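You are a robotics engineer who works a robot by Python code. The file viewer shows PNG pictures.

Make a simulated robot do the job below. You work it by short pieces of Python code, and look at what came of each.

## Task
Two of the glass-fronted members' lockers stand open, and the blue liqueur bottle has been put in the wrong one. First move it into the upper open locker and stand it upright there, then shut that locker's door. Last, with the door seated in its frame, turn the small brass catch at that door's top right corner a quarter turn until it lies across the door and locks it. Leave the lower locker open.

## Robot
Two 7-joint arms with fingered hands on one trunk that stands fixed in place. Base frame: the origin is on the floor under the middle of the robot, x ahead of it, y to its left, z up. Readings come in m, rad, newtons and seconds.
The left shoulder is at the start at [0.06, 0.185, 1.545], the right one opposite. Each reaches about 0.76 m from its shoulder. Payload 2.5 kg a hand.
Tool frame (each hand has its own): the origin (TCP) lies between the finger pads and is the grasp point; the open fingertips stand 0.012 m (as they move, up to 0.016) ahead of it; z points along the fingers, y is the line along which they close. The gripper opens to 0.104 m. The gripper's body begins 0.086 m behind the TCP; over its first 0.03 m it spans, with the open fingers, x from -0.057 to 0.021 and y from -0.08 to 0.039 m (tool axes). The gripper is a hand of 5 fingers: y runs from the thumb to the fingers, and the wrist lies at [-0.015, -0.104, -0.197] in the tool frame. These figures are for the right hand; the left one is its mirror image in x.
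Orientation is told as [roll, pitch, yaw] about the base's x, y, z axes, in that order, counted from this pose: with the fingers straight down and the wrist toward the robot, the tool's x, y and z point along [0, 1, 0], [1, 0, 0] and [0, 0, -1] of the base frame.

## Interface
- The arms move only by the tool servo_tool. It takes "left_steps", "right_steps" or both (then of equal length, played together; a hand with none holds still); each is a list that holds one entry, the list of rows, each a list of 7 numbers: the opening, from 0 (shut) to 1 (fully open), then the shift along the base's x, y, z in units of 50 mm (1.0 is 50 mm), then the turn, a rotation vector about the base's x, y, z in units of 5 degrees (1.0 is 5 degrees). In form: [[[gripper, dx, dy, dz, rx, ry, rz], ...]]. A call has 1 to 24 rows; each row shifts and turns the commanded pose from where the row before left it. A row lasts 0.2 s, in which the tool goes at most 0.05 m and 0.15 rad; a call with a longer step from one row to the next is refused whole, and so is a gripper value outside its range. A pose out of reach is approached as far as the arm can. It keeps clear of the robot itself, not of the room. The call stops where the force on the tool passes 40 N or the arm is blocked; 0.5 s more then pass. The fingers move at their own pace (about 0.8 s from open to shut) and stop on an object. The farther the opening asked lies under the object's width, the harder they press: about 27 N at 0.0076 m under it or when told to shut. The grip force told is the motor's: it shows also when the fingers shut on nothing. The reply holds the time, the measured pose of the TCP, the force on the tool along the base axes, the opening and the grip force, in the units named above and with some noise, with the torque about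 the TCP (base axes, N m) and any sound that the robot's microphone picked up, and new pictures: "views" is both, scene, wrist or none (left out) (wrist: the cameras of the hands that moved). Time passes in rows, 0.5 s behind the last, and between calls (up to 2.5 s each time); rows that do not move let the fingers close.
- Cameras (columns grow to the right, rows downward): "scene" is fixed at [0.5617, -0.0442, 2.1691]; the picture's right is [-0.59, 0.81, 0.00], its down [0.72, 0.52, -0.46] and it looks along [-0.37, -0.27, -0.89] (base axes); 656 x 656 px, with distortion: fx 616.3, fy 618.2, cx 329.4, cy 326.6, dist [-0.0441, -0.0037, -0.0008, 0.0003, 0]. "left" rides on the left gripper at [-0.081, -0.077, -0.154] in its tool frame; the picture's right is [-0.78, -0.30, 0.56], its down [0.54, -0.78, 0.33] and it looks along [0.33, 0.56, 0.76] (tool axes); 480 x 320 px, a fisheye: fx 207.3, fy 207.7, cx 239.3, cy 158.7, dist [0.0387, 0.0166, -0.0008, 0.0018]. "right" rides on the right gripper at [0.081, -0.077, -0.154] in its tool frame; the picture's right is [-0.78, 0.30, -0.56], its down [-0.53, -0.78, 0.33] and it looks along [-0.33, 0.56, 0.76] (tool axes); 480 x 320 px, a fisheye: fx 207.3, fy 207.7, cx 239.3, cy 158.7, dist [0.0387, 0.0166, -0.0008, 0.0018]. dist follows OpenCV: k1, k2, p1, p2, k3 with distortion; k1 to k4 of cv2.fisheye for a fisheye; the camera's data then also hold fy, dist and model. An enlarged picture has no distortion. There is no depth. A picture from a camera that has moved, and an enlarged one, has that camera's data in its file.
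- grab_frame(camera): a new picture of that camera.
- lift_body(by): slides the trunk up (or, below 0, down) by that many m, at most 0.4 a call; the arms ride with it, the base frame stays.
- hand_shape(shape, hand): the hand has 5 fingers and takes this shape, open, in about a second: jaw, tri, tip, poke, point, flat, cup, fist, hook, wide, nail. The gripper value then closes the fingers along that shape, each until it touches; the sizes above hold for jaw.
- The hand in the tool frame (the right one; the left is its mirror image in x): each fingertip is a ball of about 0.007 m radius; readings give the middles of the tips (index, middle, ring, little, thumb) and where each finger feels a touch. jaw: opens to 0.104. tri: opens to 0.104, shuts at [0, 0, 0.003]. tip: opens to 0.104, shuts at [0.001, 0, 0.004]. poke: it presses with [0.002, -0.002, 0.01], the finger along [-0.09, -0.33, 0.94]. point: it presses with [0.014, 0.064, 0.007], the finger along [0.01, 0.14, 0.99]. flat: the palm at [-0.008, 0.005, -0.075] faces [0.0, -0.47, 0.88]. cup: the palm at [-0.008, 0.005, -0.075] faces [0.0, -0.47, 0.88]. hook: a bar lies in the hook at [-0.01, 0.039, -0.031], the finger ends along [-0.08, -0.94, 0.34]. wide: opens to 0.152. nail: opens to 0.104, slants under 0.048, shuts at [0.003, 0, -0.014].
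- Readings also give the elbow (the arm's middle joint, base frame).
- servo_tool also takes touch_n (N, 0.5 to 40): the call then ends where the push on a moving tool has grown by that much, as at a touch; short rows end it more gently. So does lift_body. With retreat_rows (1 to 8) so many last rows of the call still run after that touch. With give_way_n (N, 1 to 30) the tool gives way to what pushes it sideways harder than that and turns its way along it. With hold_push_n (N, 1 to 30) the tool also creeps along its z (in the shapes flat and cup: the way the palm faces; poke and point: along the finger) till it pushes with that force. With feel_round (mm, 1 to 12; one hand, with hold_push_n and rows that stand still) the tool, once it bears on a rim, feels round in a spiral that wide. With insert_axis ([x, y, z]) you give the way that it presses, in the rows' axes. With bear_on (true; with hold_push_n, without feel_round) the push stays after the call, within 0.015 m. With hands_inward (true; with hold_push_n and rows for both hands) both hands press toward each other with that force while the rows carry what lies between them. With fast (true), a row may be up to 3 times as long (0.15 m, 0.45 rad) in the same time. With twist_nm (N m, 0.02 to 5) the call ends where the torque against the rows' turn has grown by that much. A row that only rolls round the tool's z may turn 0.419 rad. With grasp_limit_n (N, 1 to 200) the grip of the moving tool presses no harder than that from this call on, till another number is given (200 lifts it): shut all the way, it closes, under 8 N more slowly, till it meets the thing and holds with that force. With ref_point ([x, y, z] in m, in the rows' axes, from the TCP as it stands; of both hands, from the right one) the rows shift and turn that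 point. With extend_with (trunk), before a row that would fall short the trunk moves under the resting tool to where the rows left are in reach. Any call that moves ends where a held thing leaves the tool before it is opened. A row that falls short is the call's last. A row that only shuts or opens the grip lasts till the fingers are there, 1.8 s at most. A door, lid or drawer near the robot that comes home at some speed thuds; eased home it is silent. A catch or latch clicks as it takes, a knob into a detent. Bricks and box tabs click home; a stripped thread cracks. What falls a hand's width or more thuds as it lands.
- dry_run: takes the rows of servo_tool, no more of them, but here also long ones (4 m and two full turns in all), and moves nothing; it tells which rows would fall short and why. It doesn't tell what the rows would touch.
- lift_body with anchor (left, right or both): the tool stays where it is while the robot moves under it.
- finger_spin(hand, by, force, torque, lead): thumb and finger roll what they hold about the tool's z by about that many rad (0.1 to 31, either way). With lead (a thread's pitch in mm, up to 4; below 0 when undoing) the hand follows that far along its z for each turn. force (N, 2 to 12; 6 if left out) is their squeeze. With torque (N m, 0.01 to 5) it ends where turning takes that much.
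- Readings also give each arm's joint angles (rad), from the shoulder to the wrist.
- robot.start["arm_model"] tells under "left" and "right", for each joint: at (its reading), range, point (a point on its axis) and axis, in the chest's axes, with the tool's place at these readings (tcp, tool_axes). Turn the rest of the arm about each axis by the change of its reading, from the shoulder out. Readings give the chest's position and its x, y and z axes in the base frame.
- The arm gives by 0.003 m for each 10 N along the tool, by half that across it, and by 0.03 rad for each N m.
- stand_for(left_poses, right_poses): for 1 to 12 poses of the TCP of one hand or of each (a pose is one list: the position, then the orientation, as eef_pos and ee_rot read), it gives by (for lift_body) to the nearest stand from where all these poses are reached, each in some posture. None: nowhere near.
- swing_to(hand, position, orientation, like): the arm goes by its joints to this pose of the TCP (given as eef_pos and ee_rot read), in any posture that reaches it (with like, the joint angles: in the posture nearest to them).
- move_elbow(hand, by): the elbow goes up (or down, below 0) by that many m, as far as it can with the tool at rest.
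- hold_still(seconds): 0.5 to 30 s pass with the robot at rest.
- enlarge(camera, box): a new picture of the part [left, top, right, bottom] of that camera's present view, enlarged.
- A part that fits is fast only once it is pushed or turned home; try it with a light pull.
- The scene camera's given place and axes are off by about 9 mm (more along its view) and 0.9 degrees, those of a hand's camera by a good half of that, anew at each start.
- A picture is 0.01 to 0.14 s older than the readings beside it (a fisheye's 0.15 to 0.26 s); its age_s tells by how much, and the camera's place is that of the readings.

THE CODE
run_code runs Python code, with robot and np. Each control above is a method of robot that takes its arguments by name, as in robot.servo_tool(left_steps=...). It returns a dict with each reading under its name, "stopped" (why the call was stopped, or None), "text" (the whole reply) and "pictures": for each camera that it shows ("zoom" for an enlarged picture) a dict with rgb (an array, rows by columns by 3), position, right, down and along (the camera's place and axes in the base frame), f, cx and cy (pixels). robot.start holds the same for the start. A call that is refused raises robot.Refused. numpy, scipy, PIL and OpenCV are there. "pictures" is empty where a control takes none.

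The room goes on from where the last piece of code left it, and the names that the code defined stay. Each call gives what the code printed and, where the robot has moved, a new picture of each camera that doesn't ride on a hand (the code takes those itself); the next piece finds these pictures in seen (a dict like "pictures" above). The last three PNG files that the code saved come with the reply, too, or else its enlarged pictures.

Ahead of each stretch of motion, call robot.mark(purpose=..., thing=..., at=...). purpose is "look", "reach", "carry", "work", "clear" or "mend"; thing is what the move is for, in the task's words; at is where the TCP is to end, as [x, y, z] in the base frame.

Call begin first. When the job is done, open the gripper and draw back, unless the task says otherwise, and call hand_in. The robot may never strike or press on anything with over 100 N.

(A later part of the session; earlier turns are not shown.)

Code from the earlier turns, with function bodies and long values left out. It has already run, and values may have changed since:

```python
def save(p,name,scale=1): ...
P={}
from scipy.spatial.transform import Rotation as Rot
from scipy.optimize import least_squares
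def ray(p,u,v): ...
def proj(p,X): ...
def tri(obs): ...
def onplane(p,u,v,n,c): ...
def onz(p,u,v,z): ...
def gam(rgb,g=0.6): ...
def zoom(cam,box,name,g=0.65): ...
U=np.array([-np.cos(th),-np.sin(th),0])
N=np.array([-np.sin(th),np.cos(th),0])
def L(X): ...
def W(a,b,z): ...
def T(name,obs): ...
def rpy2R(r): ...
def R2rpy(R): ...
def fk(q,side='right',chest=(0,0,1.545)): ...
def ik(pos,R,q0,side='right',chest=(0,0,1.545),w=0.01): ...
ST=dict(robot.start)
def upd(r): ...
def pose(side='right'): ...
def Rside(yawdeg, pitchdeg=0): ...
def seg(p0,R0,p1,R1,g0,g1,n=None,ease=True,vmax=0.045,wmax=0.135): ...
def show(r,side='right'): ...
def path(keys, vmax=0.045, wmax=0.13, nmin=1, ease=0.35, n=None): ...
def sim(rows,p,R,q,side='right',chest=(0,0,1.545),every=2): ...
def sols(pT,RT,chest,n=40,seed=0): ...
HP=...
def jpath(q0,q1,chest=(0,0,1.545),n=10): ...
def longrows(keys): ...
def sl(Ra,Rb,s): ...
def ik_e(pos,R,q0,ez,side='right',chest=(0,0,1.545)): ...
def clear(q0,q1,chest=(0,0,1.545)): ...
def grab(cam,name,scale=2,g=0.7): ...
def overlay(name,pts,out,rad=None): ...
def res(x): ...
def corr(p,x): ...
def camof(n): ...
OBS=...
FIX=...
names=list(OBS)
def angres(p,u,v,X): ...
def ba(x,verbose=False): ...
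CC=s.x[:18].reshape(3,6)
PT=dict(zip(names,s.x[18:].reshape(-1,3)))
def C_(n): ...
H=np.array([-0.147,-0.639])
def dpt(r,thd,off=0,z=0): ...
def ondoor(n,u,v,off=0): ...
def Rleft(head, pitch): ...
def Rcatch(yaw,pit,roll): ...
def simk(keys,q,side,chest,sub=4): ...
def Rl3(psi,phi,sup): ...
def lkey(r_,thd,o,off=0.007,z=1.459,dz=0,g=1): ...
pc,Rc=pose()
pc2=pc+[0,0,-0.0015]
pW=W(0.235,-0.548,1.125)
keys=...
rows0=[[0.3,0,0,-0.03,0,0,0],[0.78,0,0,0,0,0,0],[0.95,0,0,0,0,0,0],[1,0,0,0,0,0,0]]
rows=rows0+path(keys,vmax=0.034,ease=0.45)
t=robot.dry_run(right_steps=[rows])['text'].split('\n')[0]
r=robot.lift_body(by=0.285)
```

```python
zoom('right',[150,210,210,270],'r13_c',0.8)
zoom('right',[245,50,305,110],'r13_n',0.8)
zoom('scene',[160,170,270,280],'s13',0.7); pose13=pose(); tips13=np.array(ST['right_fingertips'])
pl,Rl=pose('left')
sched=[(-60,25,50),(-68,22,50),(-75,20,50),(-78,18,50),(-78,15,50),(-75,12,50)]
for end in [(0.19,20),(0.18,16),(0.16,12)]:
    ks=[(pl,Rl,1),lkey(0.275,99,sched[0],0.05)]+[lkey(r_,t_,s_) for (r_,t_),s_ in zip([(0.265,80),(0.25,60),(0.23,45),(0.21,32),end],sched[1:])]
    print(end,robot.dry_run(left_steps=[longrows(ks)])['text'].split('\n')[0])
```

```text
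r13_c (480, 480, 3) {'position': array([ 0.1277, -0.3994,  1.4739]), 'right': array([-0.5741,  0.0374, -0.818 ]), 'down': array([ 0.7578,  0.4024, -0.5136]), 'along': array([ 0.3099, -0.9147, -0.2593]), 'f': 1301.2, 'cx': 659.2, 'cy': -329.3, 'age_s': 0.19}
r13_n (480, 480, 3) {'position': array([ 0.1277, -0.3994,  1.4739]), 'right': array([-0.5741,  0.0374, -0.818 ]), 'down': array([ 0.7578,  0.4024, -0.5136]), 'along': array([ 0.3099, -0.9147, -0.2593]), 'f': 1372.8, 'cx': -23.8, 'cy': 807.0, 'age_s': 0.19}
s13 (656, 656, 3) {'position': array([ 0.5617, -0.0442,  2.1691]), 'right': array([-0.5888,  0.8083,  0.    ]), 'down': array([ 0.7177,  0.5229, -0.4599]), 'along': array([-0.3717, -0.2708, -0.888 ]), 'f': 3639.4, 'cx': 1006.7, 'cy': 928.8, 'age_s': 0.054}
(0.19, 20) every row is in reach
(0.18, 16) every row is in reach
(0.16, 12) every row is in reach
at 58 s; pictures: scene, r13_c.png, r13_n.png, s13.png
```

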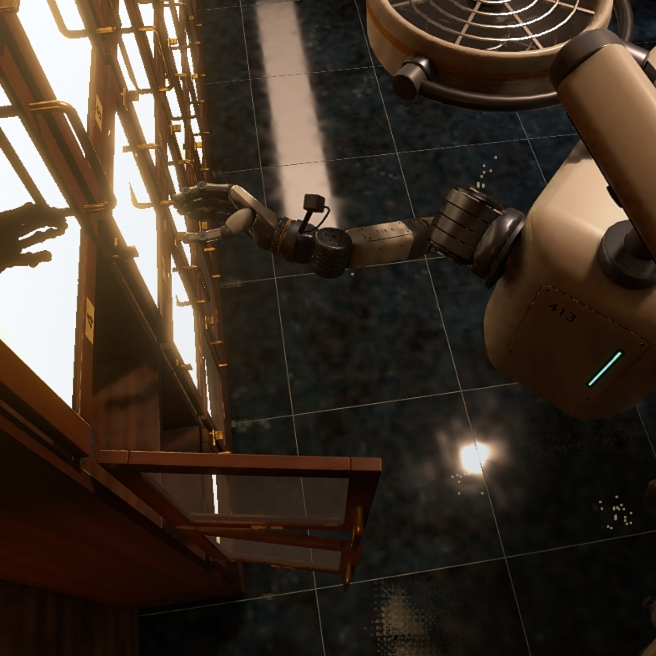

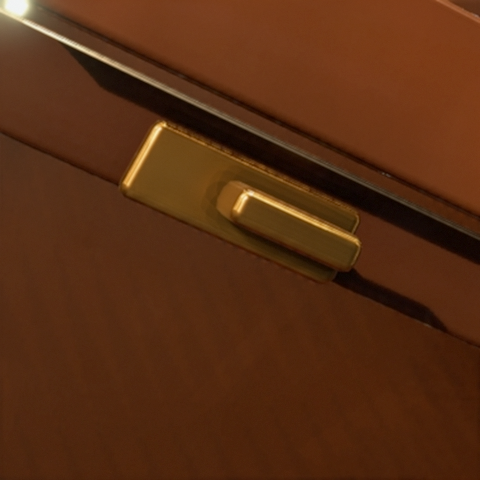

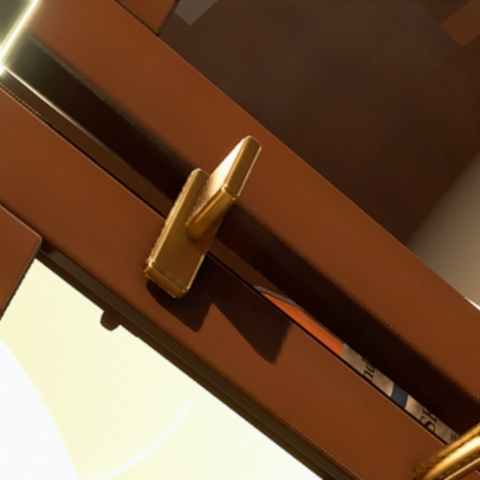

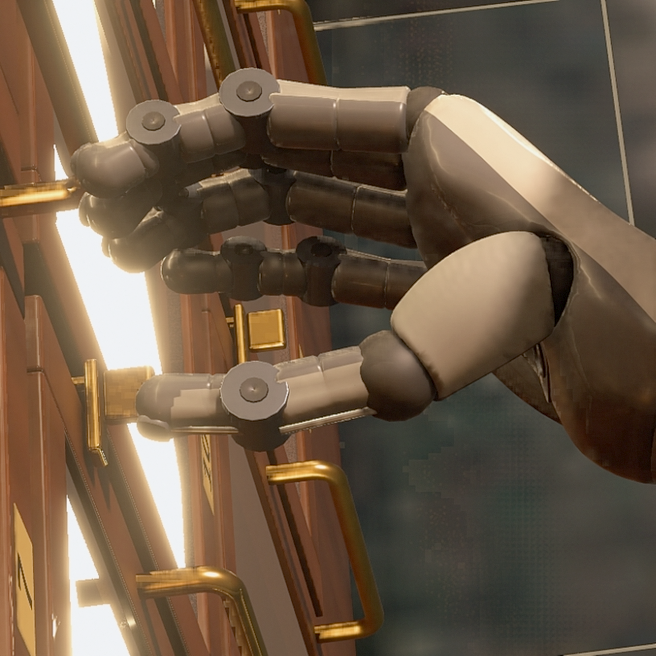

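```python
OBS['wingT'].append(('r13_c',241,204)); OBS['wingB'].append(('r13_c',353,254)); OBS['barT'].append(('r13_c',143,160)); OBS['lwingT'].append(('r12_lc',255,221))
OBS['shUR']+=[('r10',474,144),('r12',201,250)]
OBS['shLR']+=[('r4',462.5,182.5)]
FIX+=[('s13',102,170,pose13[0]+pose13[1]@tips13[0]),('s13',166,402,pose13[0]+pose13[1]@tips13[4])]
X0=np.array([PT[k] for k in names])
s=least_squares(ba,np.r_[CC.ravel(),X0.ravel()],loss='soft_l1',x_scale=0.01); ba(s.x,True)
CC=s.x[:18].reshape(3,6); print(np.degrees(CC[:,:3]),CC[:,3:]); PT=dict(zip(names,s.x[18:].reshape(-1,3)))
for k in names: print(k,L(PT[k]))
print(tri([(C_('r1_catch'),243,232),(C_('r13_c'),241,204)]),L(tri([(C_('r1_catch'),243,232),(C_('r13_c'),241,204)])[0]))
```

```text
big wingT r1_catch 3.1
  big wingB r1_catch 3.5
  big barT r1_catch 3.0
  big shUR r12 2.1
  big hingeI zr1 2.1
  big lhingeI zr3 2.1
  fix s1_hand 0.8
  fix s1_hand 0.4
  fix s9 0.9
  fix s9 1.5
  fix r3_i 0.5
  fix r3_i 0.4
  fix r3_i 1.5
  fix r3_t 0.3
  fix s13 0.9
  fix s13 0.2
[[ 0.5921  0.1142 -0.3877]
 [ 0.6779 -0.1564 -0.3847]
 [ 0.032  -0.2341 -0.1497]] [[-0.0001  0.001   0.0001]
 [ 0.0103  0.0015  0.0318]
 [ 0.      0.      0.0018]]
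captop [ 0.0709 -0.9405  0.9864]
capbot [ 0.0701 -0.9378  0.9429]
wingT [ 0.1756 -0.6165  1.4278]
wingB [ 0.1756 -0.6164  1.4062]
barT [ 0.1746 -0.6369  1.4435]
shUR [ 0.1671 -0.6634  1.0987]
shUL [-0.1466 -0.6589  1.0984]
lwingT [ 0.1771 -0.6173  1.0273]
shLR [ 0.1672 -0.6634  0.6981]
shLL [-0.1482 -0.6588  0.6983]
freeO [-0.1946 -0.3293  1.4748]
freeI [-0.1803 -0.327   1.475 ]
hingeO [-0.1465 -0.6384  1.4752]
hingeI [-0.1327 -0.6365  1.4752]
jointI [-0.1755 -0.3612  1.4777]
backTR [ 0.1591 -0.9889  1.0764]
lhingeI [-0.1409 -0.6396  1.0743]
(array([ 0.2996, -0.564 ,  1.4275]), array([0.0014, 0.0014])) [ 0.1752 -0.6142  1.4275]
at 58 s; pictures: none, as the robot has not moved
```

```python
r=robot.hand_shape(shape='point',hand='left'); show(r,'left'); print(r['left_fingertips'])
TIP=np.array(r['left_fingertips'][0])
LP=np.array(list(r['left_fingertips'])+[[-0.081,-0.077,-0.154],[-0.024,0.039,-0.086],[0.058,0.039,-0.086],[0.058,-0.08,-0.11],[-0.024,-0.08,-0.11],[-0.024,-0.052,-0.05],[0.058,0.045,-0.04],[0.015,-0.104,-0.197]])
def doorco(X,thd):
    t=np.radians(thd); l=L(X); d=l[:2]-H; return np.array([d@[np.cos(t),np.sin(t)],d@[-np.sin(t),np.cos(t)],l[2]])
pl,Rl=pose('left')
k1=lkey(0.275,98.9,(-62,25,50),0.03)
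km=(0.5*(pl+k1[0])+[0.02,0.03,0.0],sl(Rl,k1[1],0.6),1)
rowsA=path([(pl,Rl,1),km,k1],ease=0.4); print(len(rowsA),robot.dry_run(left_steps=[rowsA])['text'].split('\n')[0])
p=pl.copy();R=Rl.copy()
for i,rw in enumerate(rowsA):
    p=p+np.array(rw[1:4])*0.05; R=Rot.from_rotvec(np.radians(np.array(rw[4:])*5)).as_matrix()@R
    D=np.array([doorco(p+R@x,98.9) for x in LP])
    dist=np.linalg.norm(np.c_[np.maximum(D[:,0]-0.312,0),np.maximum(np.abs(D[:,1]+0.008)-0.008,0),np.maximum(D[:,2]-1.476,0)],axis=1)
    if i>len(rowsA)-8: print(i,dist.round(3),'zmin',D[:,2].min().round(3))
print(D)
```

```text
stopped None | L [-0.4124 -0.1207  1.4722] rpy [0.0, 0.0, -0.002] F(L) [ 0.1278 -0.7097 -0.6   ] T [-0.01, 0.03, -0.01] gap 0.0001 gf 0.0
 q [2.323, 1.192, -1.728, 2.243, -1.576, 1.501, -2.094] elbow L [-0.404   0.2063  1.5969] chest [-0.0005, -0.0021, 1.5173]
[[-0.0144, 0.0651, -0.0008], [0.0086, -0.0079, -0.0518], [0.0253, -0.0112, -0.056], [0.0371, -0.0116, -0.0614], [-0.0185, 0.0325, -0.027]]
12 every row is in reach
5 [0.189 0.233 0.249 0.262 0.193 0.269 0.225 0.29  0.322 0.266 0.217 0.268
 0.36 ] zmin 1.467
6 [0.15  0.197 0.213 0.226 0.157 0.251 0.193 0.253 0.29  0.239 0.186 0.229
 0.335] zmin 1.458
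7 [0.113 0.161 0.177 0.189 0.119 0.23  0.16  0.216 0.256 0.211 0.155 0.19
 0.306] zmin 1.45
8 [0.083 0.129 0.145 0.157 0.087 0.212 0.131 0.184 0.227 0.187 0.129 0.156
 0.281] zmin 1.443
9 [0.062 0.103 0.118 0.13  0.061 0.197 0.108 0.158 0.203 0.168 0.109 0.129
 0.26 ] zmin 1.438
10 [0.045 0.083 0.097 0.109 0.041 0.186 0.089 0.137 0.184 0.153 0.094 0.108
 0.243] zmin 1.435
11 [0.03  0.065 0.079 0.09  0.024 0.176 0.074 0.119 0.168 0.14  0.083 0.091
 0.228] zmin 1.431
[[ 0.275   0.03    1.459 ]
 [ 0.3668  0.0348  1.4627]
 [ 0.3757  0.0467  1.4533]
 [ 0.3816  0.0573  1.4488]
 [ 0.3142  0.0242  1.473 ]
 [ 0.4535 -0.0077  1.5807]
 [ 0.337   0.0549  1.5188]
 [ 0.3569  0.1104  1.4619]
 [ 0.4678  0.0618  1.4533]
 [ 0.4479  0.0063  1.5102]
 [ 0.3946 -0.0109  1.4748]
 [ 0.3289  0.0893  1.4315]
 [ 0.5208  0.0661  1.5379]]
at 60 s; pictures: scene
```

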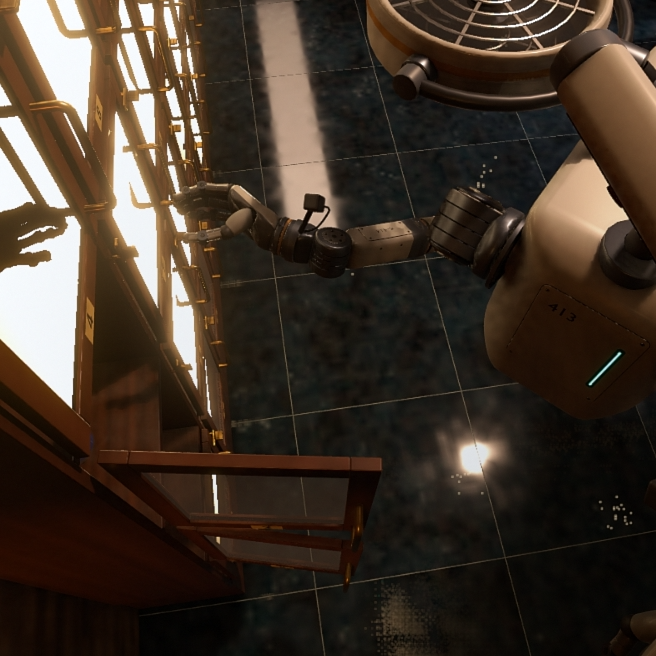

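```python
k1=lkey(0.283,98.9,(-71,24,50),0.03)
km=(0.5*(pl+k1[0])+[0.02,0.03,0.0],sl(Rl,k1[1],0.6),1)
rowsA=path([(pl,Rl,1),km,k1],ease=0.45); t=robot.dry_run(left_steps=[rowsA])['text'].split('\n')[0]; print(len(rowsA),t)
print(np.array([doorco(k1[0]+k1[1]@x,98.9) for x in LP[:6]]))
if t.startswith('every'):
    robot.mark(purpose='reach',thing="upper locker's door",at=[float(v) for v in k1[0]])
    r=robot.servo_tool(left_steps=[rowsA]); show(r,'left'); print(r['left_fingertips'])
    grab('left','l14')
```

```text
13 every row is in reach
[[0.283  0.03   1.459 ]
 [0.3729 0.0492 1.4611]
 [0.3797 0.0622 1.4515]
 [0.3838 0.0736 1.4469]
 [0.3229 0.0305 1.4723]
 [0.4672 0.0213 1.5776]]
stopped None | L [-0.2158 -0.3017  1.4322] rpy [-0.801, -0.224, -0.559] F(L) [-0.7655  0.6512  0.1   ] T [-0.01, -0.01, 0.02] gap 0.0001 gf 0.1
 q [1.794, 0.841, -1.775, 2.178, -1.703, 0.316, -2.012] elbow L [-0.4403  0.0959  1.5626] chest [0.0002, 0.0001, 1.523]
  > left joints allow a turn about the tool's z of: [0.0, -6.283]
[[-0.0138, 0.0628, 0.0006], [0.009, -0.0077, -0.0569], [0.0254, -0.0094, -0.0628], [0.0369, -0.0098, -0.0675], [-0.018, 0.0299, -0.027]]
at 63 s; pictures: scene, l14.png
```

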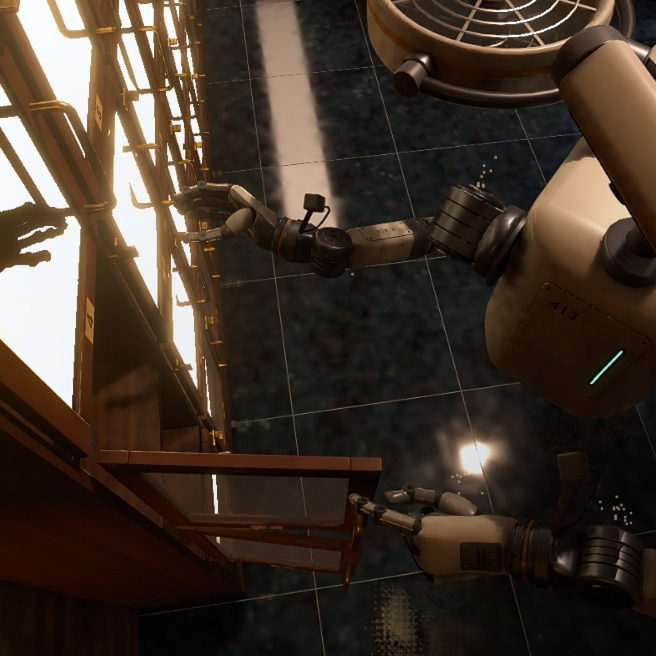

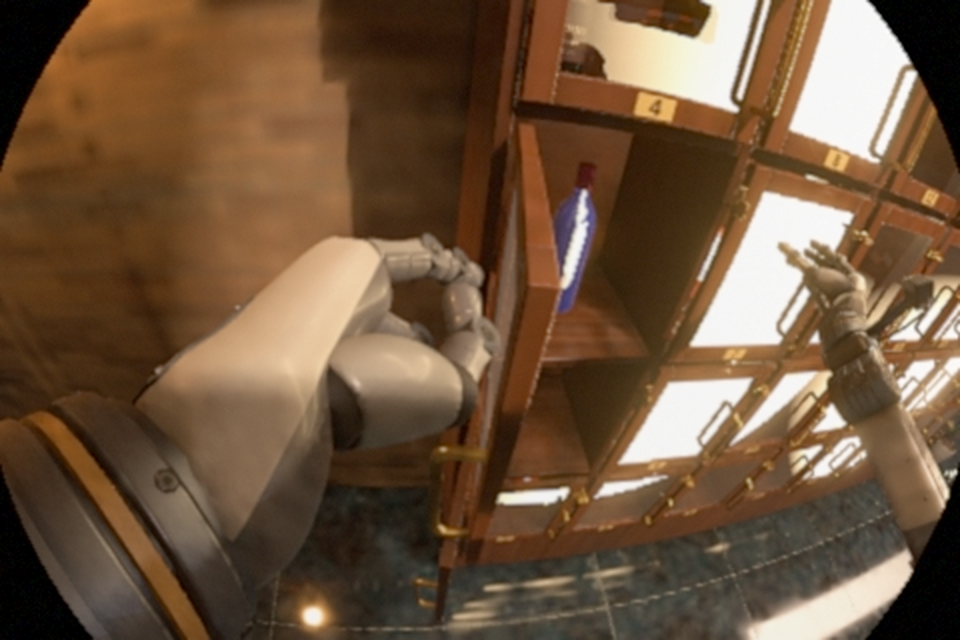

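```python
X,e=tri([(C_('l14'),529/2,287/2),(C_('z1'),620,284),(C_('zr1'),102,79)]); print(L(X),e,doorco(X,98.9))
print('handle',L(tri([(C_('l14'),440/2,455/2),(C_('z1'),578,398)])[0]),L(tri([(C_('l14'),441/2,528/2),(C_('z1'),568,434)])[0]))
pl,Rl=pose('left'); TIP=np.array([-0.014,0.063,0.0005])
arc=[(0.282,97,(-72,23,50)),(0.272,85,(-74,22,50)),(0.26,72,(-76,21,50)),(0.246,59,(-77,20,50)),(0.23,46,(-78,18,50)),(0.21,34,(-78,15,50)),(0.19,23,(-76,13,50)),(0.172,14,(-75,12,50))]
ks=[(pl,Rl,1)]+[lkey(*a_) for a_ in arc]
rowsB=path(ks,n=24,ease=0.75); t=robot.dry_run(left_steps=[rowsB])['text'].split('\n')[0]; print(len(rowsB),t, [round(np.linalg.norm(x[1:4])*50) for x in rowsB])
```

```text
[-0.1944 -0.3292  1.4743] [0.0003 0.0003 0.0001] [ 0.3134 -0.0012  1.4743]
handle [-0.2269 -0.351   1.3036] [-0.2252 -0.3532  1.1496]
24 every row is in reach [4, 5, 7, 9, 12, 15, 18, 21, 24, 26, 28, 28, 28, 28, 26, 24, 21, 18, 15, 12, 9, 7, 5, 4]
at 63 s; pictures: scene
```

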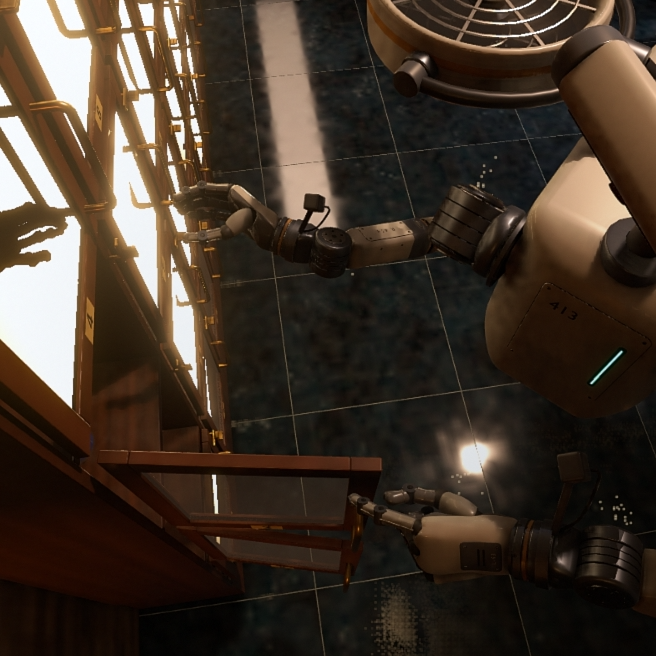

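```python
rowsB=path(ks[:5],n=17,ease=0.7)
robot.mark(purpose='work',thing="upper locker's door",at=[float(v) for v in ks[-1][0]])
r=robot.servo_tool(left_steps=[rowsB]); show(r,'left'); print(r['left_fingertips'])
grab('left','l15')
```

```text
stopped None | L [-0.0278 -0.3675  1.4335] rpy [-0.847, -0.277, -0.648] F(L) [-0.3413  0.6431  0.    ] T [0.01, 0.03, -0.04] gap 0.0001 gf 0.1
 q [1.489, 0.173, -1.504, 2.077, -2.499, 0.702, -1.306] elbow L [-0.3833 -0.0757  1.5015] chest [0.0005, -0.0007, 1.5199]
  > left joints allow a turn about the tool's z of: [2.443, -6.283]
[[-0.0138, 0.0628, 0.0006], [0.009, -0.0077, -0.0569], [0.0254, -0.0094, -0.0628], [0.0369, -0.0098, -0.0675], [-0.018, 0.0299, -0.027]]
at 67 s; pictures: scene, l15.png
```

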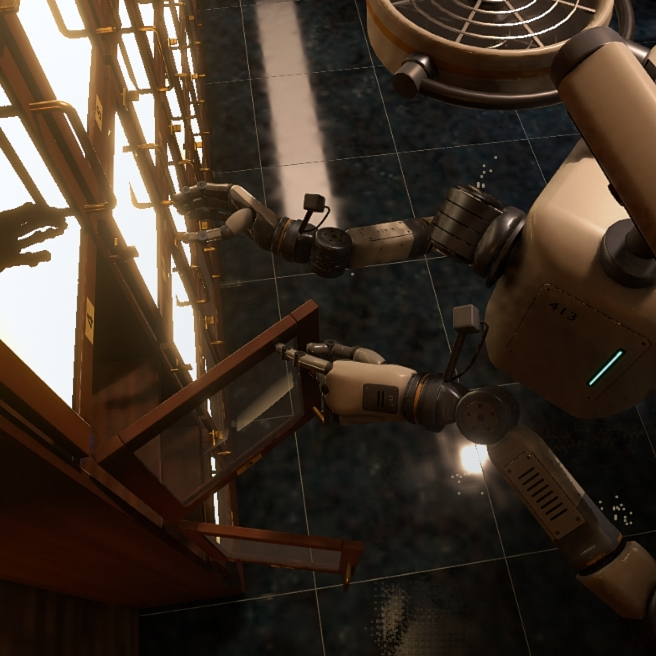

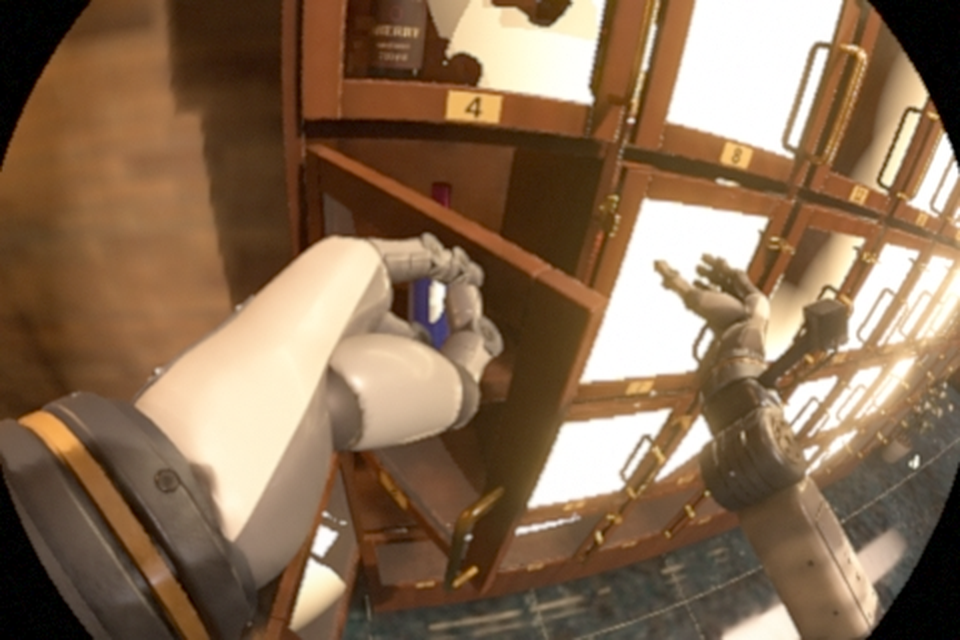

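```python
def door_ang(n,u,v):
    l=L(onz(C_(n),u,v,1.4745)); d=l[:2]-H; return np.degrees(np.arctan2(d[1],d[0])),np.linalg.norm(d)
P['s15']=seen['scene']; print(door_ang('s15',319,307),door_ang('l15',592/2,305/2))
pl,Rl=pose('left')
rowsB=path([(pl,Rl,1)]+ks[5:],n=16,ease=0.7); t=robot.dry_run(left_steps=[rowsB])['text'].split('\n')[0]; print(len(rowsB),t)
if t.startswith('every'):
    r=robot.servo_tool(left_steps=[rowsB]); show(r,'left'); print(r['left_fingertips'])
    grab('left','l16'); grab('right','r16')
```

```text
(np.float64(58.17286711450227), np.float64(0.313821586787384)) (np.float64(57.161304515804645), np.float64(0.30871244414393867))
16 every row is in reach
stopped None | L [ 0.0234 -0.5361  1.4275] rpy [-0.941, -0.396, -0.597] F(L) [ 0.1305 -0.5683  0.6   ] T [0.01, -0.04, 0.01] gap 0.0001 gf 0.1
 q [1.438, -0.354, -1.576, 1.168, -2.51, 0.283, -1.445] elbow L [-0.2715 -0.156   1.4867] chest [0.0004, -0.0007, 1.5199]
  > left joints allow a turn about the tool's z of: [0.524, -0.349]
[[-0.0138, 0.0628, 0.0006], [0.009, -0.0077, -0.0569], [0.0254, -0.0094, -0.0628], [0.0369, -0.0098, -0.0675], [-0.018, 0.0299, -0.027]]
at 70 s; pictures: scene, l16.png, r16.png
```

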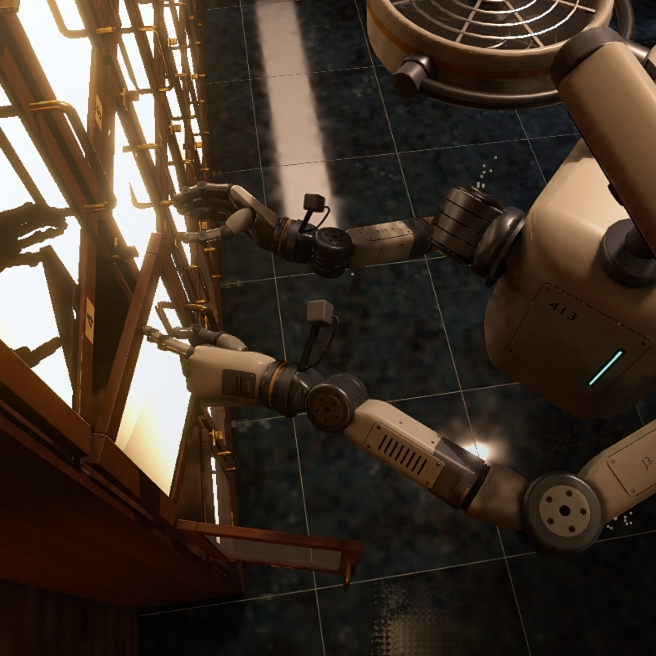

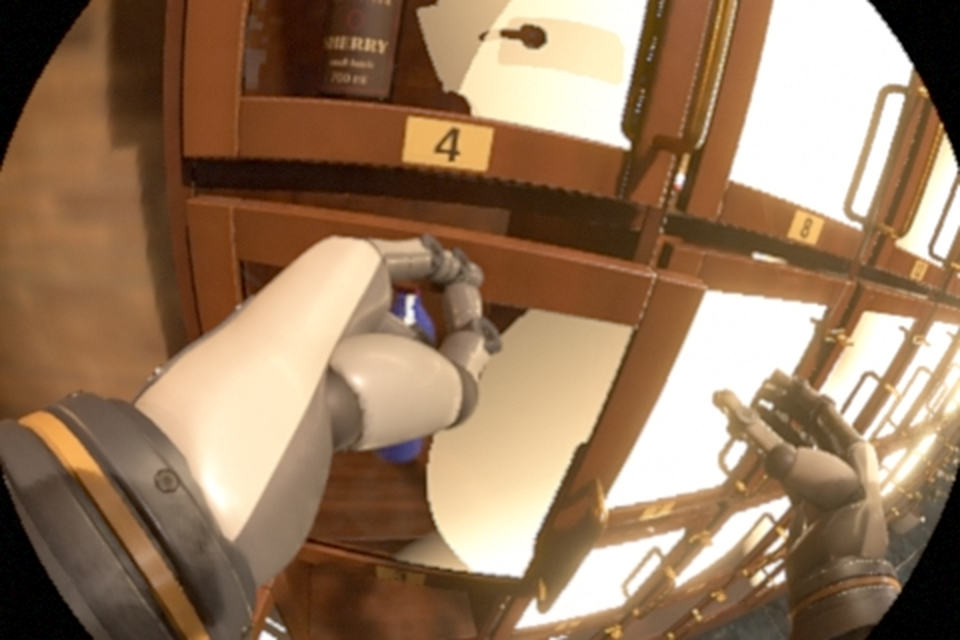

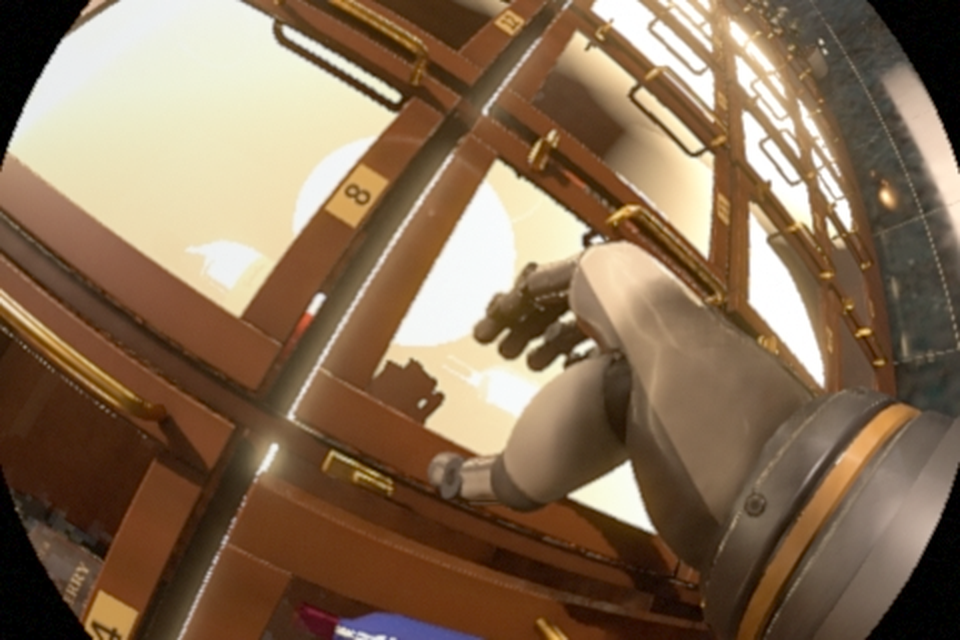

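```python
P['s16']=seen['scene']; print(door_ang('s16',162,234),door_ang('l16',700/2,285/2))
pl,Rl=pose('left'); pc,Rc=pose(); TH=np.array(ST['right_fingertips'][4]); print(ST['right_fingertips'])
ZC=1.417
def thkey(X,R,g=0.55): return (X-R@TH,R,g)
kr=[(pc,Rc,0.55),thkey(W(0.175,-0.537,1.413),Rside(5,-4)),thkey(W(0.139,-0.545,ZC-0.002),Rside(0,-3))]
rr=path(kr,n=9,ease=0.6)
pLr=np.array([0.385,-0.09,1.42])
ll=path([(pl,Rl,1),(pl+[0.0,0.10,0],Rl,1),(pLr,Rl3(-70,20,50),1)],n=12,ease=0.5)
rr=[[0.55,0,0,0,0,0,0]]*4+rr; ll=ll+[[1,0,0,0,0,0,0]]*(len(rr)-len(ll))
print(robot.dry_run(left_steps=[ll],right_steps=[rr])['text'])
sim(rr,pc,Rc,np.array(ST['right_joint angles']),chest=(0,0,1.52));
p=pl.copy();R=Rl.copy();p2=pc.copy();R2=Rc.copy()
for a_,b_ in zip(ll,rr):
    p=p+np.array(a_[1:4])*0.05; R=Rot.from_rotvec(np.radians(np.array(a_[4:])*5)).as_matrix()@R
    p2=p2+np.array(b_[1:4])*0.05; R2=Rot.from_rotvec(np.radians(np.array(b_[4:])*5)).as_matrix()@R2
    A=np.array([p+R@x for x in LP]); B=np.array([p2+R2@x for x in np.r_[HP,[[-0.015,-0.104,-0.197]]]])
    print(np.linalg.norm(A[:,None]-B[None],axis=2).min().round(3),end=' ')
```

```text
(np.float64(13.356161002755186), np.float64(0.3122400135151824)) (np.float64(11.620379760600104), np.float64(0.31424697407864605))
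[[0.0062, 0.0357, 0.0039], [-0.0104, 0.0357, 0.004], [-0.0271, 0.0366, 0.0004], [-0.0428, 0.0391, -0.0123], [-0.0001, -0.0372, 0.0028]]
every row is in reach
left fingertips at the last pose, as now bent (base frame): [[0.43, -0.126, 1.445], [0.396, -0.04, 1.446], [0.403, -0.026, 1.437], [0.41, -0.018, 1.431], [0.407, -0.092, 1.456]]
right fingertips at the last pose, as now bent (base frame): [[0.226, -0.54, 1.422], [0.227, -0.54, 1.405], [0.224, -0.539, 1.389], [0.215, -0.532, 1.372], [0.278, -0.489, 1.416]]
1 [-0.7   0.11  0.89  2.38 -0.74 -0.79  2.81] 0.0 0.0 tcp [ 0.23 -0.55  1.41] elb [ 0.23 -0.09  1.31] wr [ 0.17 -0.34  1.37] cam [ 0.19 -0.38  1.47] idx [ 0.3  -0.57  1.41]
3 [-0.7   0.11  0.89  2.38 -0.74 -0.79  2.81] 0.0 0.0 tcp [ 0.23 -0.55  1.41] elb [ 0.23 -0.09  1.31] wr [ 0.17 -0.34  1.37] cam [ 0.19 -0.38  1.47] idx [ 0.3  -0.57  1.41]
5 [-0.69  0.1   0.88  2.39 -0.75 -0.81  2.8 ] 0.0 0.0 tcp [ 0.23 -0.55  1.41] elb [ 0.23 -0.09  1.31] wr [ 0.16 -0.34  1.37] cam [ 0.18 -0.38  1.47] idx [ 0.3  -0.57  1.42]
7 [-0.65  0.09  0.83  2.44 -0.78 -0.9   2.75] 0.0 0.0 tcp [ 0.22 -0.54  1.41] elb [ 0.22 -0.1   1.3 ] wr [ 0.15 -0.33  1.38] cam [ 0.17 -0.37  1.48] idx [ 0.29 -0.56  1.42]
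9 [-0.55  0.08  0.72  2.48 -0.88 -1.03  2.66] 0.0 0.0 tcp [ 0.2  -0.54  1.41] elb [ 0.2  -0.11  1.28] wr [ 0.11 -0.33  1.39] cam [ 0.14 -0.37  1.48] idx [ 0.27 -0.55  1.42]
11 [-0.44  0.08  0.62  2.47 -0.98 -1.13  2.59] 0.0 0.0 tcp [ 0.18 -0.54  1.41] elb [ 0.18 -0.13  1.27] wr [ 0.08 -0.34  1.39] cam [ 0.11 -0.38  1.49] idx [ 0.25 -0.55  1.42]
13 [-0.39  0.08  0.57  2.46 -1.03 -1.16  2.56] 0.0 0.0 tcp [ 0.18 -0.54  1.41] elb [ 0.17 -0.14  1.26] wr [ 0.07 -0.35  1.39] cam [ 0.1  -0.38  1.49] idx [ 0.24 -0.55  1.42]
0.171 0.179 0.193 0.213 0.237 0.266 0.283 0.294 0.3 0.304 0.307 0.309 0.304
at 70 s; pictures: scene
```

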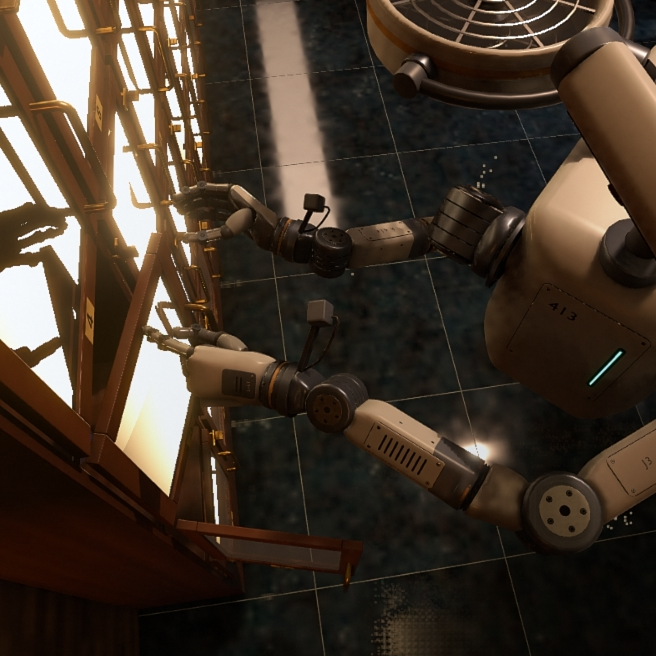

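```python
robot.mark(purpose='reach',thing="upper locker's door",at=[float(v) for v in kr[-1][0]])
r=robot.servo_tool(left_steps=[ll],right_steps=[rr]); show(r); show(r,'left')
grab('right','r17'); grab('left','l17');
pc,Rc=pose()
kp=[(pc,Rc,0.55),thkey(W(0.143,-0.59,ZC),Rside(-6,-1)),thkey(W(0.145,-0.622,ZC),Rside(-10,0)),thkey(W(0.145,-0.645,ZC),Rside(-10,0))]
rp=path(kp,n=22,ease=0.0); print(robot.dry_run(right_steps=[rp])['text'])
```

```text
stopped None | L [ 0.1745 -0.5419  1.4149] rpy [1.621, 0.002, -2.376] F(L) [-0.4962 -0.0612 -0.1   ] T [0.0, 0.01, -0.01] gap 0.0579 gf 0.0
 q [-0.422, 0.145, 0.539, 2.463, -1.019, -1.239, 2.602] elbow L [ 0.1877 -0.1448  1.2704] chest [0.0006, -0.0007, 1.5196]
  > left joints allow a turn about the tool's z of: [2.618, -6.283]
  > right joints allow a turn about the tool's z of: [0.175, -2.618]
stopped None | L [-0.2163 -0.334   1.4197] rpy [-0.845, -0.277, -0.523] F(L) [ 0.7682 -0.5098 -0.1   ] T [-0.01, -0.02, 0.03] gap 0.0001 gf 0.1
 q [1.808, 0.744, -1.899, 2.093, -2.135, 0.152, -1.606] elbow L [-0.4401  0.0715  1.563 ] chest [0.0006, -0.0007, 1.5196]
  > left joints allow a turn about the tool's z of: [2.618, -6.283]
  > right joints allow a turn about the tool's z of: [0.175, -2.618]
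every row is in reach
right fingertips at the last pose, as now bent (base frame): [[0.282, -0.608, 1.424], [0.282, -0.608, 1.407], [0.279, -0.605, 1.391], [0.271, -0.596, 1.375], [0.342, -0.566, 1.418]]
at 73 s; pictures: scene, r17.png, l17.png
```

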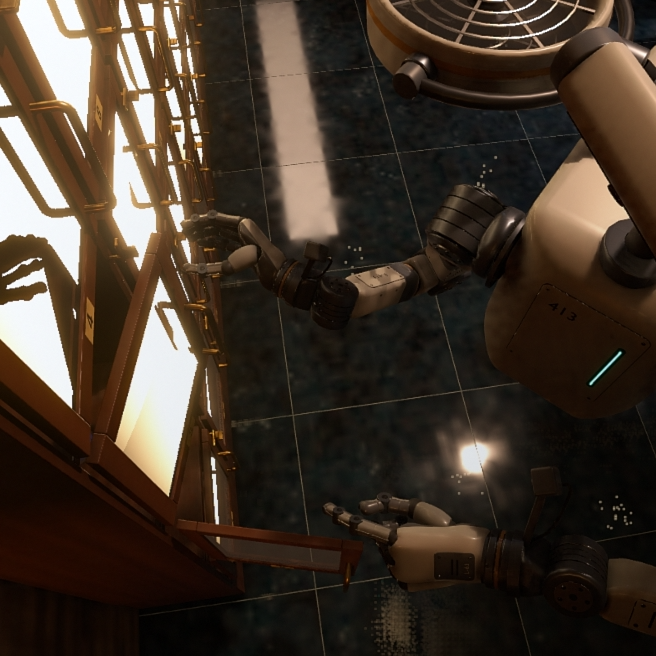

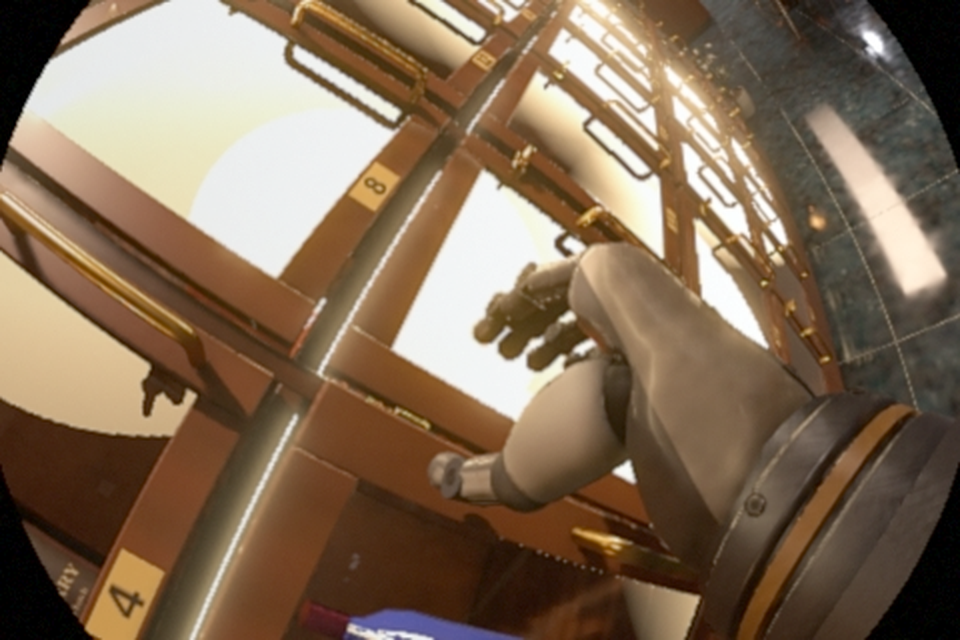

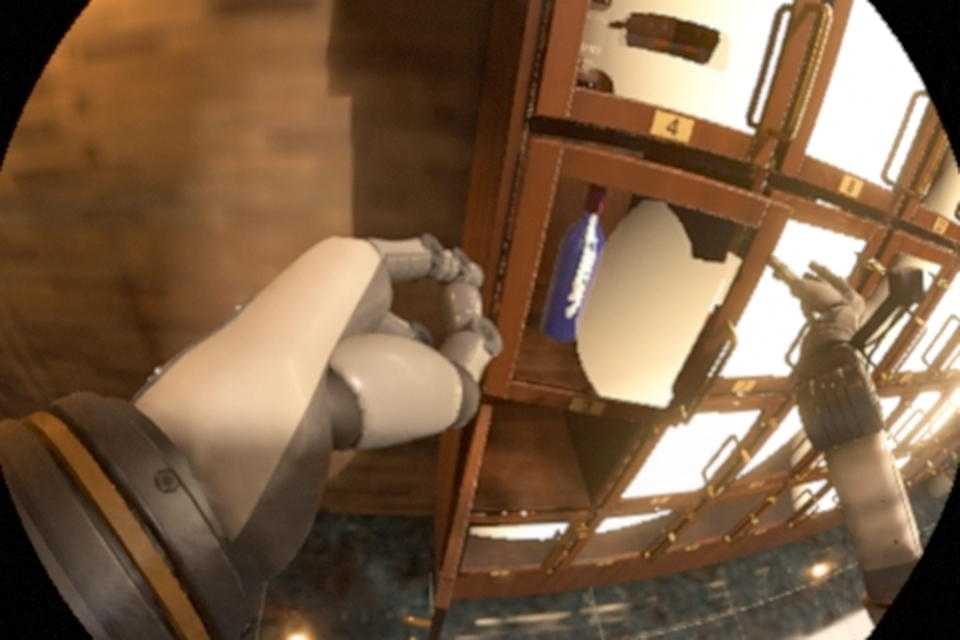

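```python
robot.mark(purpose='work',thing="upper locker's door",at=[float(v) for v in thkey(W(0.145,-0.635,ZC),Rside(-10,0))[0]])
r=robot.servo_tool(right_steps=[rp],touch_n=4); show(r); print(r['right_fingertips'])
pc,Rc=pose(); print('tips L',[L(pc+Rc@np.array(t)).round(4) for t in r['right_fingertips']])
grab('right','r18'); zoom('scene',[90,205,190,305],'s18',0.7); zoom('right',[190,150,290,250],'r18_c',0.8); pose18=pose()
```

```text
stopped stopped in row 21 (right hand): the force on the tool changed by as much as was asked; the commanded pose now lies on the row's line, as far along as the tool got | L [ 0.1812 -0.625   1.4172] rpy [1.572, -0.004, -2.545] F(L) [ 0.3521 -0.0775  0.8   ] T [0.02, 0.02, 0.03] gap 0.0579 gf 0.1
 q [-0.051, 0.344, 0.504, 2.089, -1.042, -1.377, 2.522] elbow L [ 0.1507 -0.2496  1.27  ] chest [0.0001, -0.0003, 1.5204]
  > right joints allow a turn about the tool's z of: [2.618, -2.967]
  > heard: click
  > stopped in row 21 (right hand): the force on the tool changed by as much as was asked; the commanded pose now lies on the row's line, as far along as the tool got
[[0.0062, 0.0357, 0.0039], [-0.0104, 0.0357, 0.004], [-0.0271, 0.0366, 0.0004], [-0.0428, 0.0391, -0.0123], [-0.0001, -0.0372, 0.0028]]
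tips L [array([ 0.217 , -0.6228,  1.4235]), array([ 0.2171, -0.6229,  1.4069]), array([ 0.2175, -0.6192,  1.3902]), array([ 0.2179, -0.6063,  1.3745]), array([ 0.145, -0.634,  1.417])]
s18 (656, 656, 3) {'position': array([ 0.5617, -0.0442,  2.1691]), 'right': array([-0.5888,  0.8083,  0.    ]), 'down': array([ 0.7177,  0.5229, -0.4599]), 'along': array([-0.3717, -0.2708, -0.888 ]), 'f': 3971.9, 'cx': 1556.5, 'cy': 790.9, 'age_s': 0.052}
r18_c (480, 480, 3) {'position': array([ 0.2795, -0.4042,  1.4987]), 'right': array([-0.5571,  0.2906, -0.7779]), 'down': array([ 0.8298,  0.1604, -0.5344]), 'along': array([-0.0304, -0.9433, -0.3305]), 'f': 922.4, 'cx': 236.3, 'cy': 40.4, 'age_s': 0.187}
at 78 s; pictures: scene, r18.png, s18.png, r18_c.png
```

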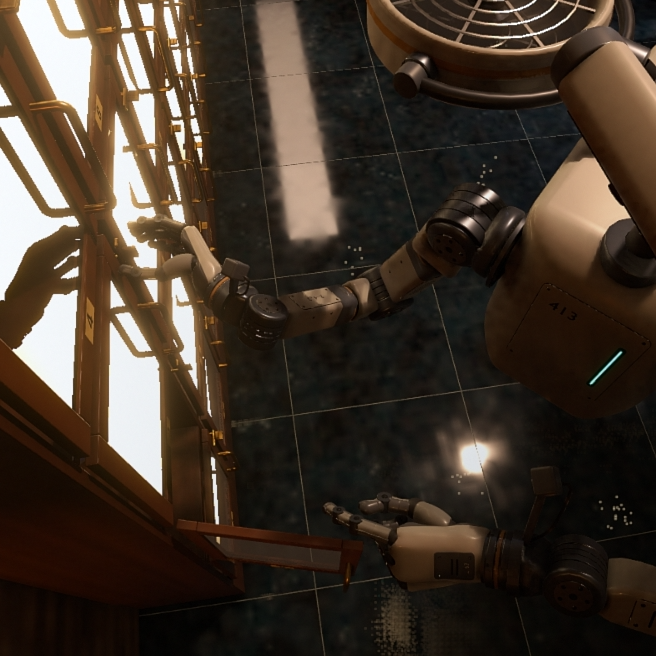

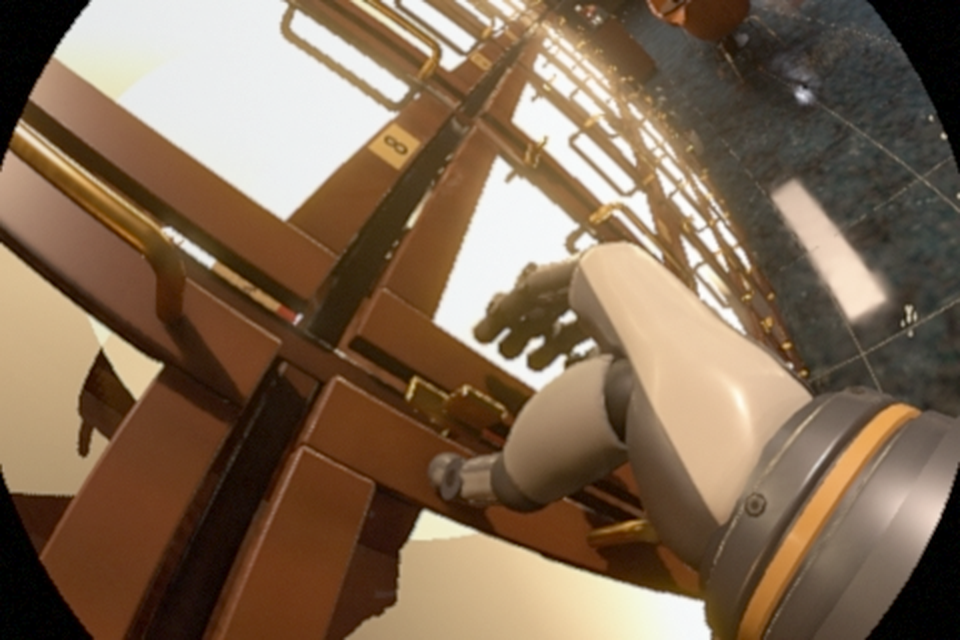

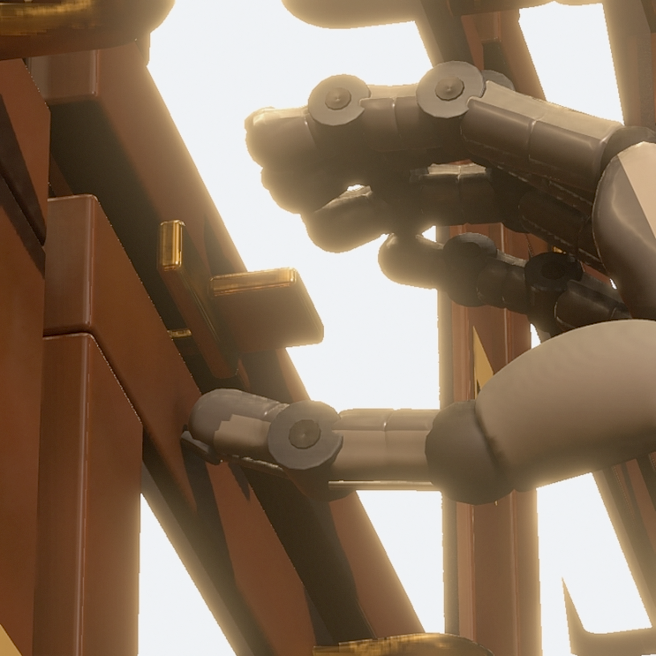

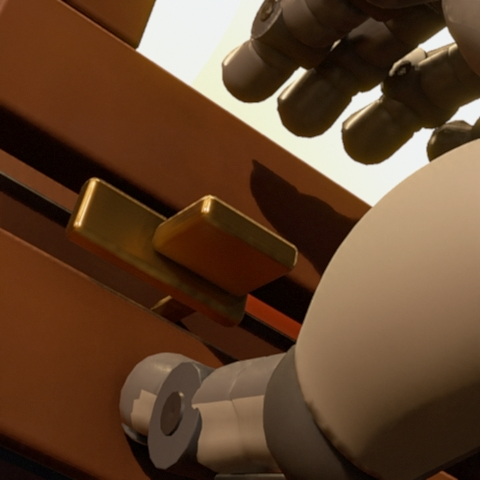

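```python
tips18=np.array(ST['right_fingertips'])
OBS['wingT']=[('r1_catch',245,233),('z4',380,296),('zr_260',157,213),('r13_c',241,204),('r18_c',209,200),('s18',295,278)]
OBS['wingB']=[('r1_catch',326,316),('z4',425,392),('zr_260',109,207),('r13_c',353,254),('r18_c',295,253),('s18',321,332)]
OBS['barT']+=[('r18_c',83,205),('s18',182,243)]
FIX+=[('s18',276,137,pose18[0]+pose18[1]@tips18[0]),('s18',218,420,pose18[0]+pose18[1]@tips18[4]),('r18_c',252,72,pose18[0]+pose18[1]@tips18[0]),('r18_c',308,107,pose18[0]+pose18[1]@tips18[1]),('r18_c',373,134,pose18[0]+pose18[1]@tips18[2])]
X0=np.array([PT[k] for k in names])
s=least_squares(ba,np.r_[CC.ravel(),X0.ravel()],loss='soft_l1',x_scale=0.01); ba(s.x,True)
CC=s.x[:18].reshape(3,6); print(np.degrees(CC[:,:3]),CC[:,3:]); PT=dict(zip(names,s.x[18:].reshape(-1,3)))
for k in ['wingT','wingB','barT','shUR','shUL']: print(k,L(PT[k]))
for nm,o in [('wingT',[('r18_c',209,200),('s18',295,278)]),('wingB',[('r18_c',295,253),('s18',321,332)]),('wingTin',[('r18_c',158,234),('s18',212,286)]),('post',[('r1_catch',197,373),('z4',83,417),('zr_260',193,143)])]:
    X,e=tri([(C_(n),u,v) for n,u,v in o]); print(nm,L(X),e)
print('post by plane',L(onplane(C_('z4'),140,412,U,0.1745)),L(onplane(C_('r18_c'),172,309,U,0.1745)),L(onplane(C_('r1_catch'),203,368,U,0.1745)))
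for uv in [(94,180),(68,228),(247,296),(237,325)]: print('bar',L(onplane(C_('r18_c'),*uv,N,-0.637)))
for uv in [(146,262),(181,298),(200,170),(250,137),(262,150),(232,194)]: print('neigh',L(onplane(C_('r13_n'),*uv,N,-0.642 if uv[0]<210 else -0.622)))
```

```text
big wingT r1_catch 4.1
  big wingB r1_catch 3.8
  big barT r1_catch 3.7
  big shUR r12 2.1
  big hingeI zr1 2.1
  big lhingeI zr3 2.1
  fix s1_hand 0.7
  fix s1_hand 0.4
  fix s9 0.9
  fix s9 1.6
  fix r3_i 0.4
  fix r3_i 0.3
  fix r3_i 1.4
  fix r3_t 0.5
  fix s13 1.0
  fix s13 0.4
  fix s18 0.4
  fix s18 1.4
  fix r18_c 0.6
  fix r18_c 0.4
  fix r18_c 1.1
[[ 0.5947  0.0798 -0.4052]
 [ 0.7072 -0.1636 -0.4546]
 [ 0.0267 -0.2347 -0.1583]] [[ 0.0002  0.001   0.0003]
 [ 0.0102  0.0017  0.0316]
 [ 0.0001 -0.      0.0018]]
wingT [ 0.1756 -0.6169  1.4279]
wingB [ 0.1757 -0.6169  1.4065]
barT [ 0.1745 -0.6372  1.4439]
shUR [ 0.1671 -0.6637  1.0985]
shUL [-0.1466 -0.6588  1.0982]
wingT [ 0.1751 -0.6167  1.4285] [0.0003 0.0003]
wingB [ 0.1757 -0.617   1.4067] [0.0001 0.0001]
wingTin [ 0.175  -0.6347  1.4283] [0. 0.]
post [ 0.1756 -0.6621  1.4066] [0.0009 0.0009 0.0001]
post by plane [ 0.1745 -0.6536  1.4094] [ 0.1745 -0.657   1.409 ] [ 0.1745 -0.6582  1.4068]
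bar [ 0.1797 -0.637   1.4443]
bar [ 0.1674 -0.637   1.4457]
bar [ 0.1745 -0.637   1.403 ]
bar [ 0.1674 -0.637   1.4038]
neigh [ 0.4757 -0.642   1.4186]
neigh [ 0.4733 -0.642   1.4055]
neigh [ 0.5167 -0.642   1.4171]
neigh [ 0.514  -0.622   1.4134]
neigh [ 0.5131 -0.622   1.4089]
neigh [ 0.4924 -0.622   1.4108]
at 78 s; pictures: none, as the robot has not moved
```

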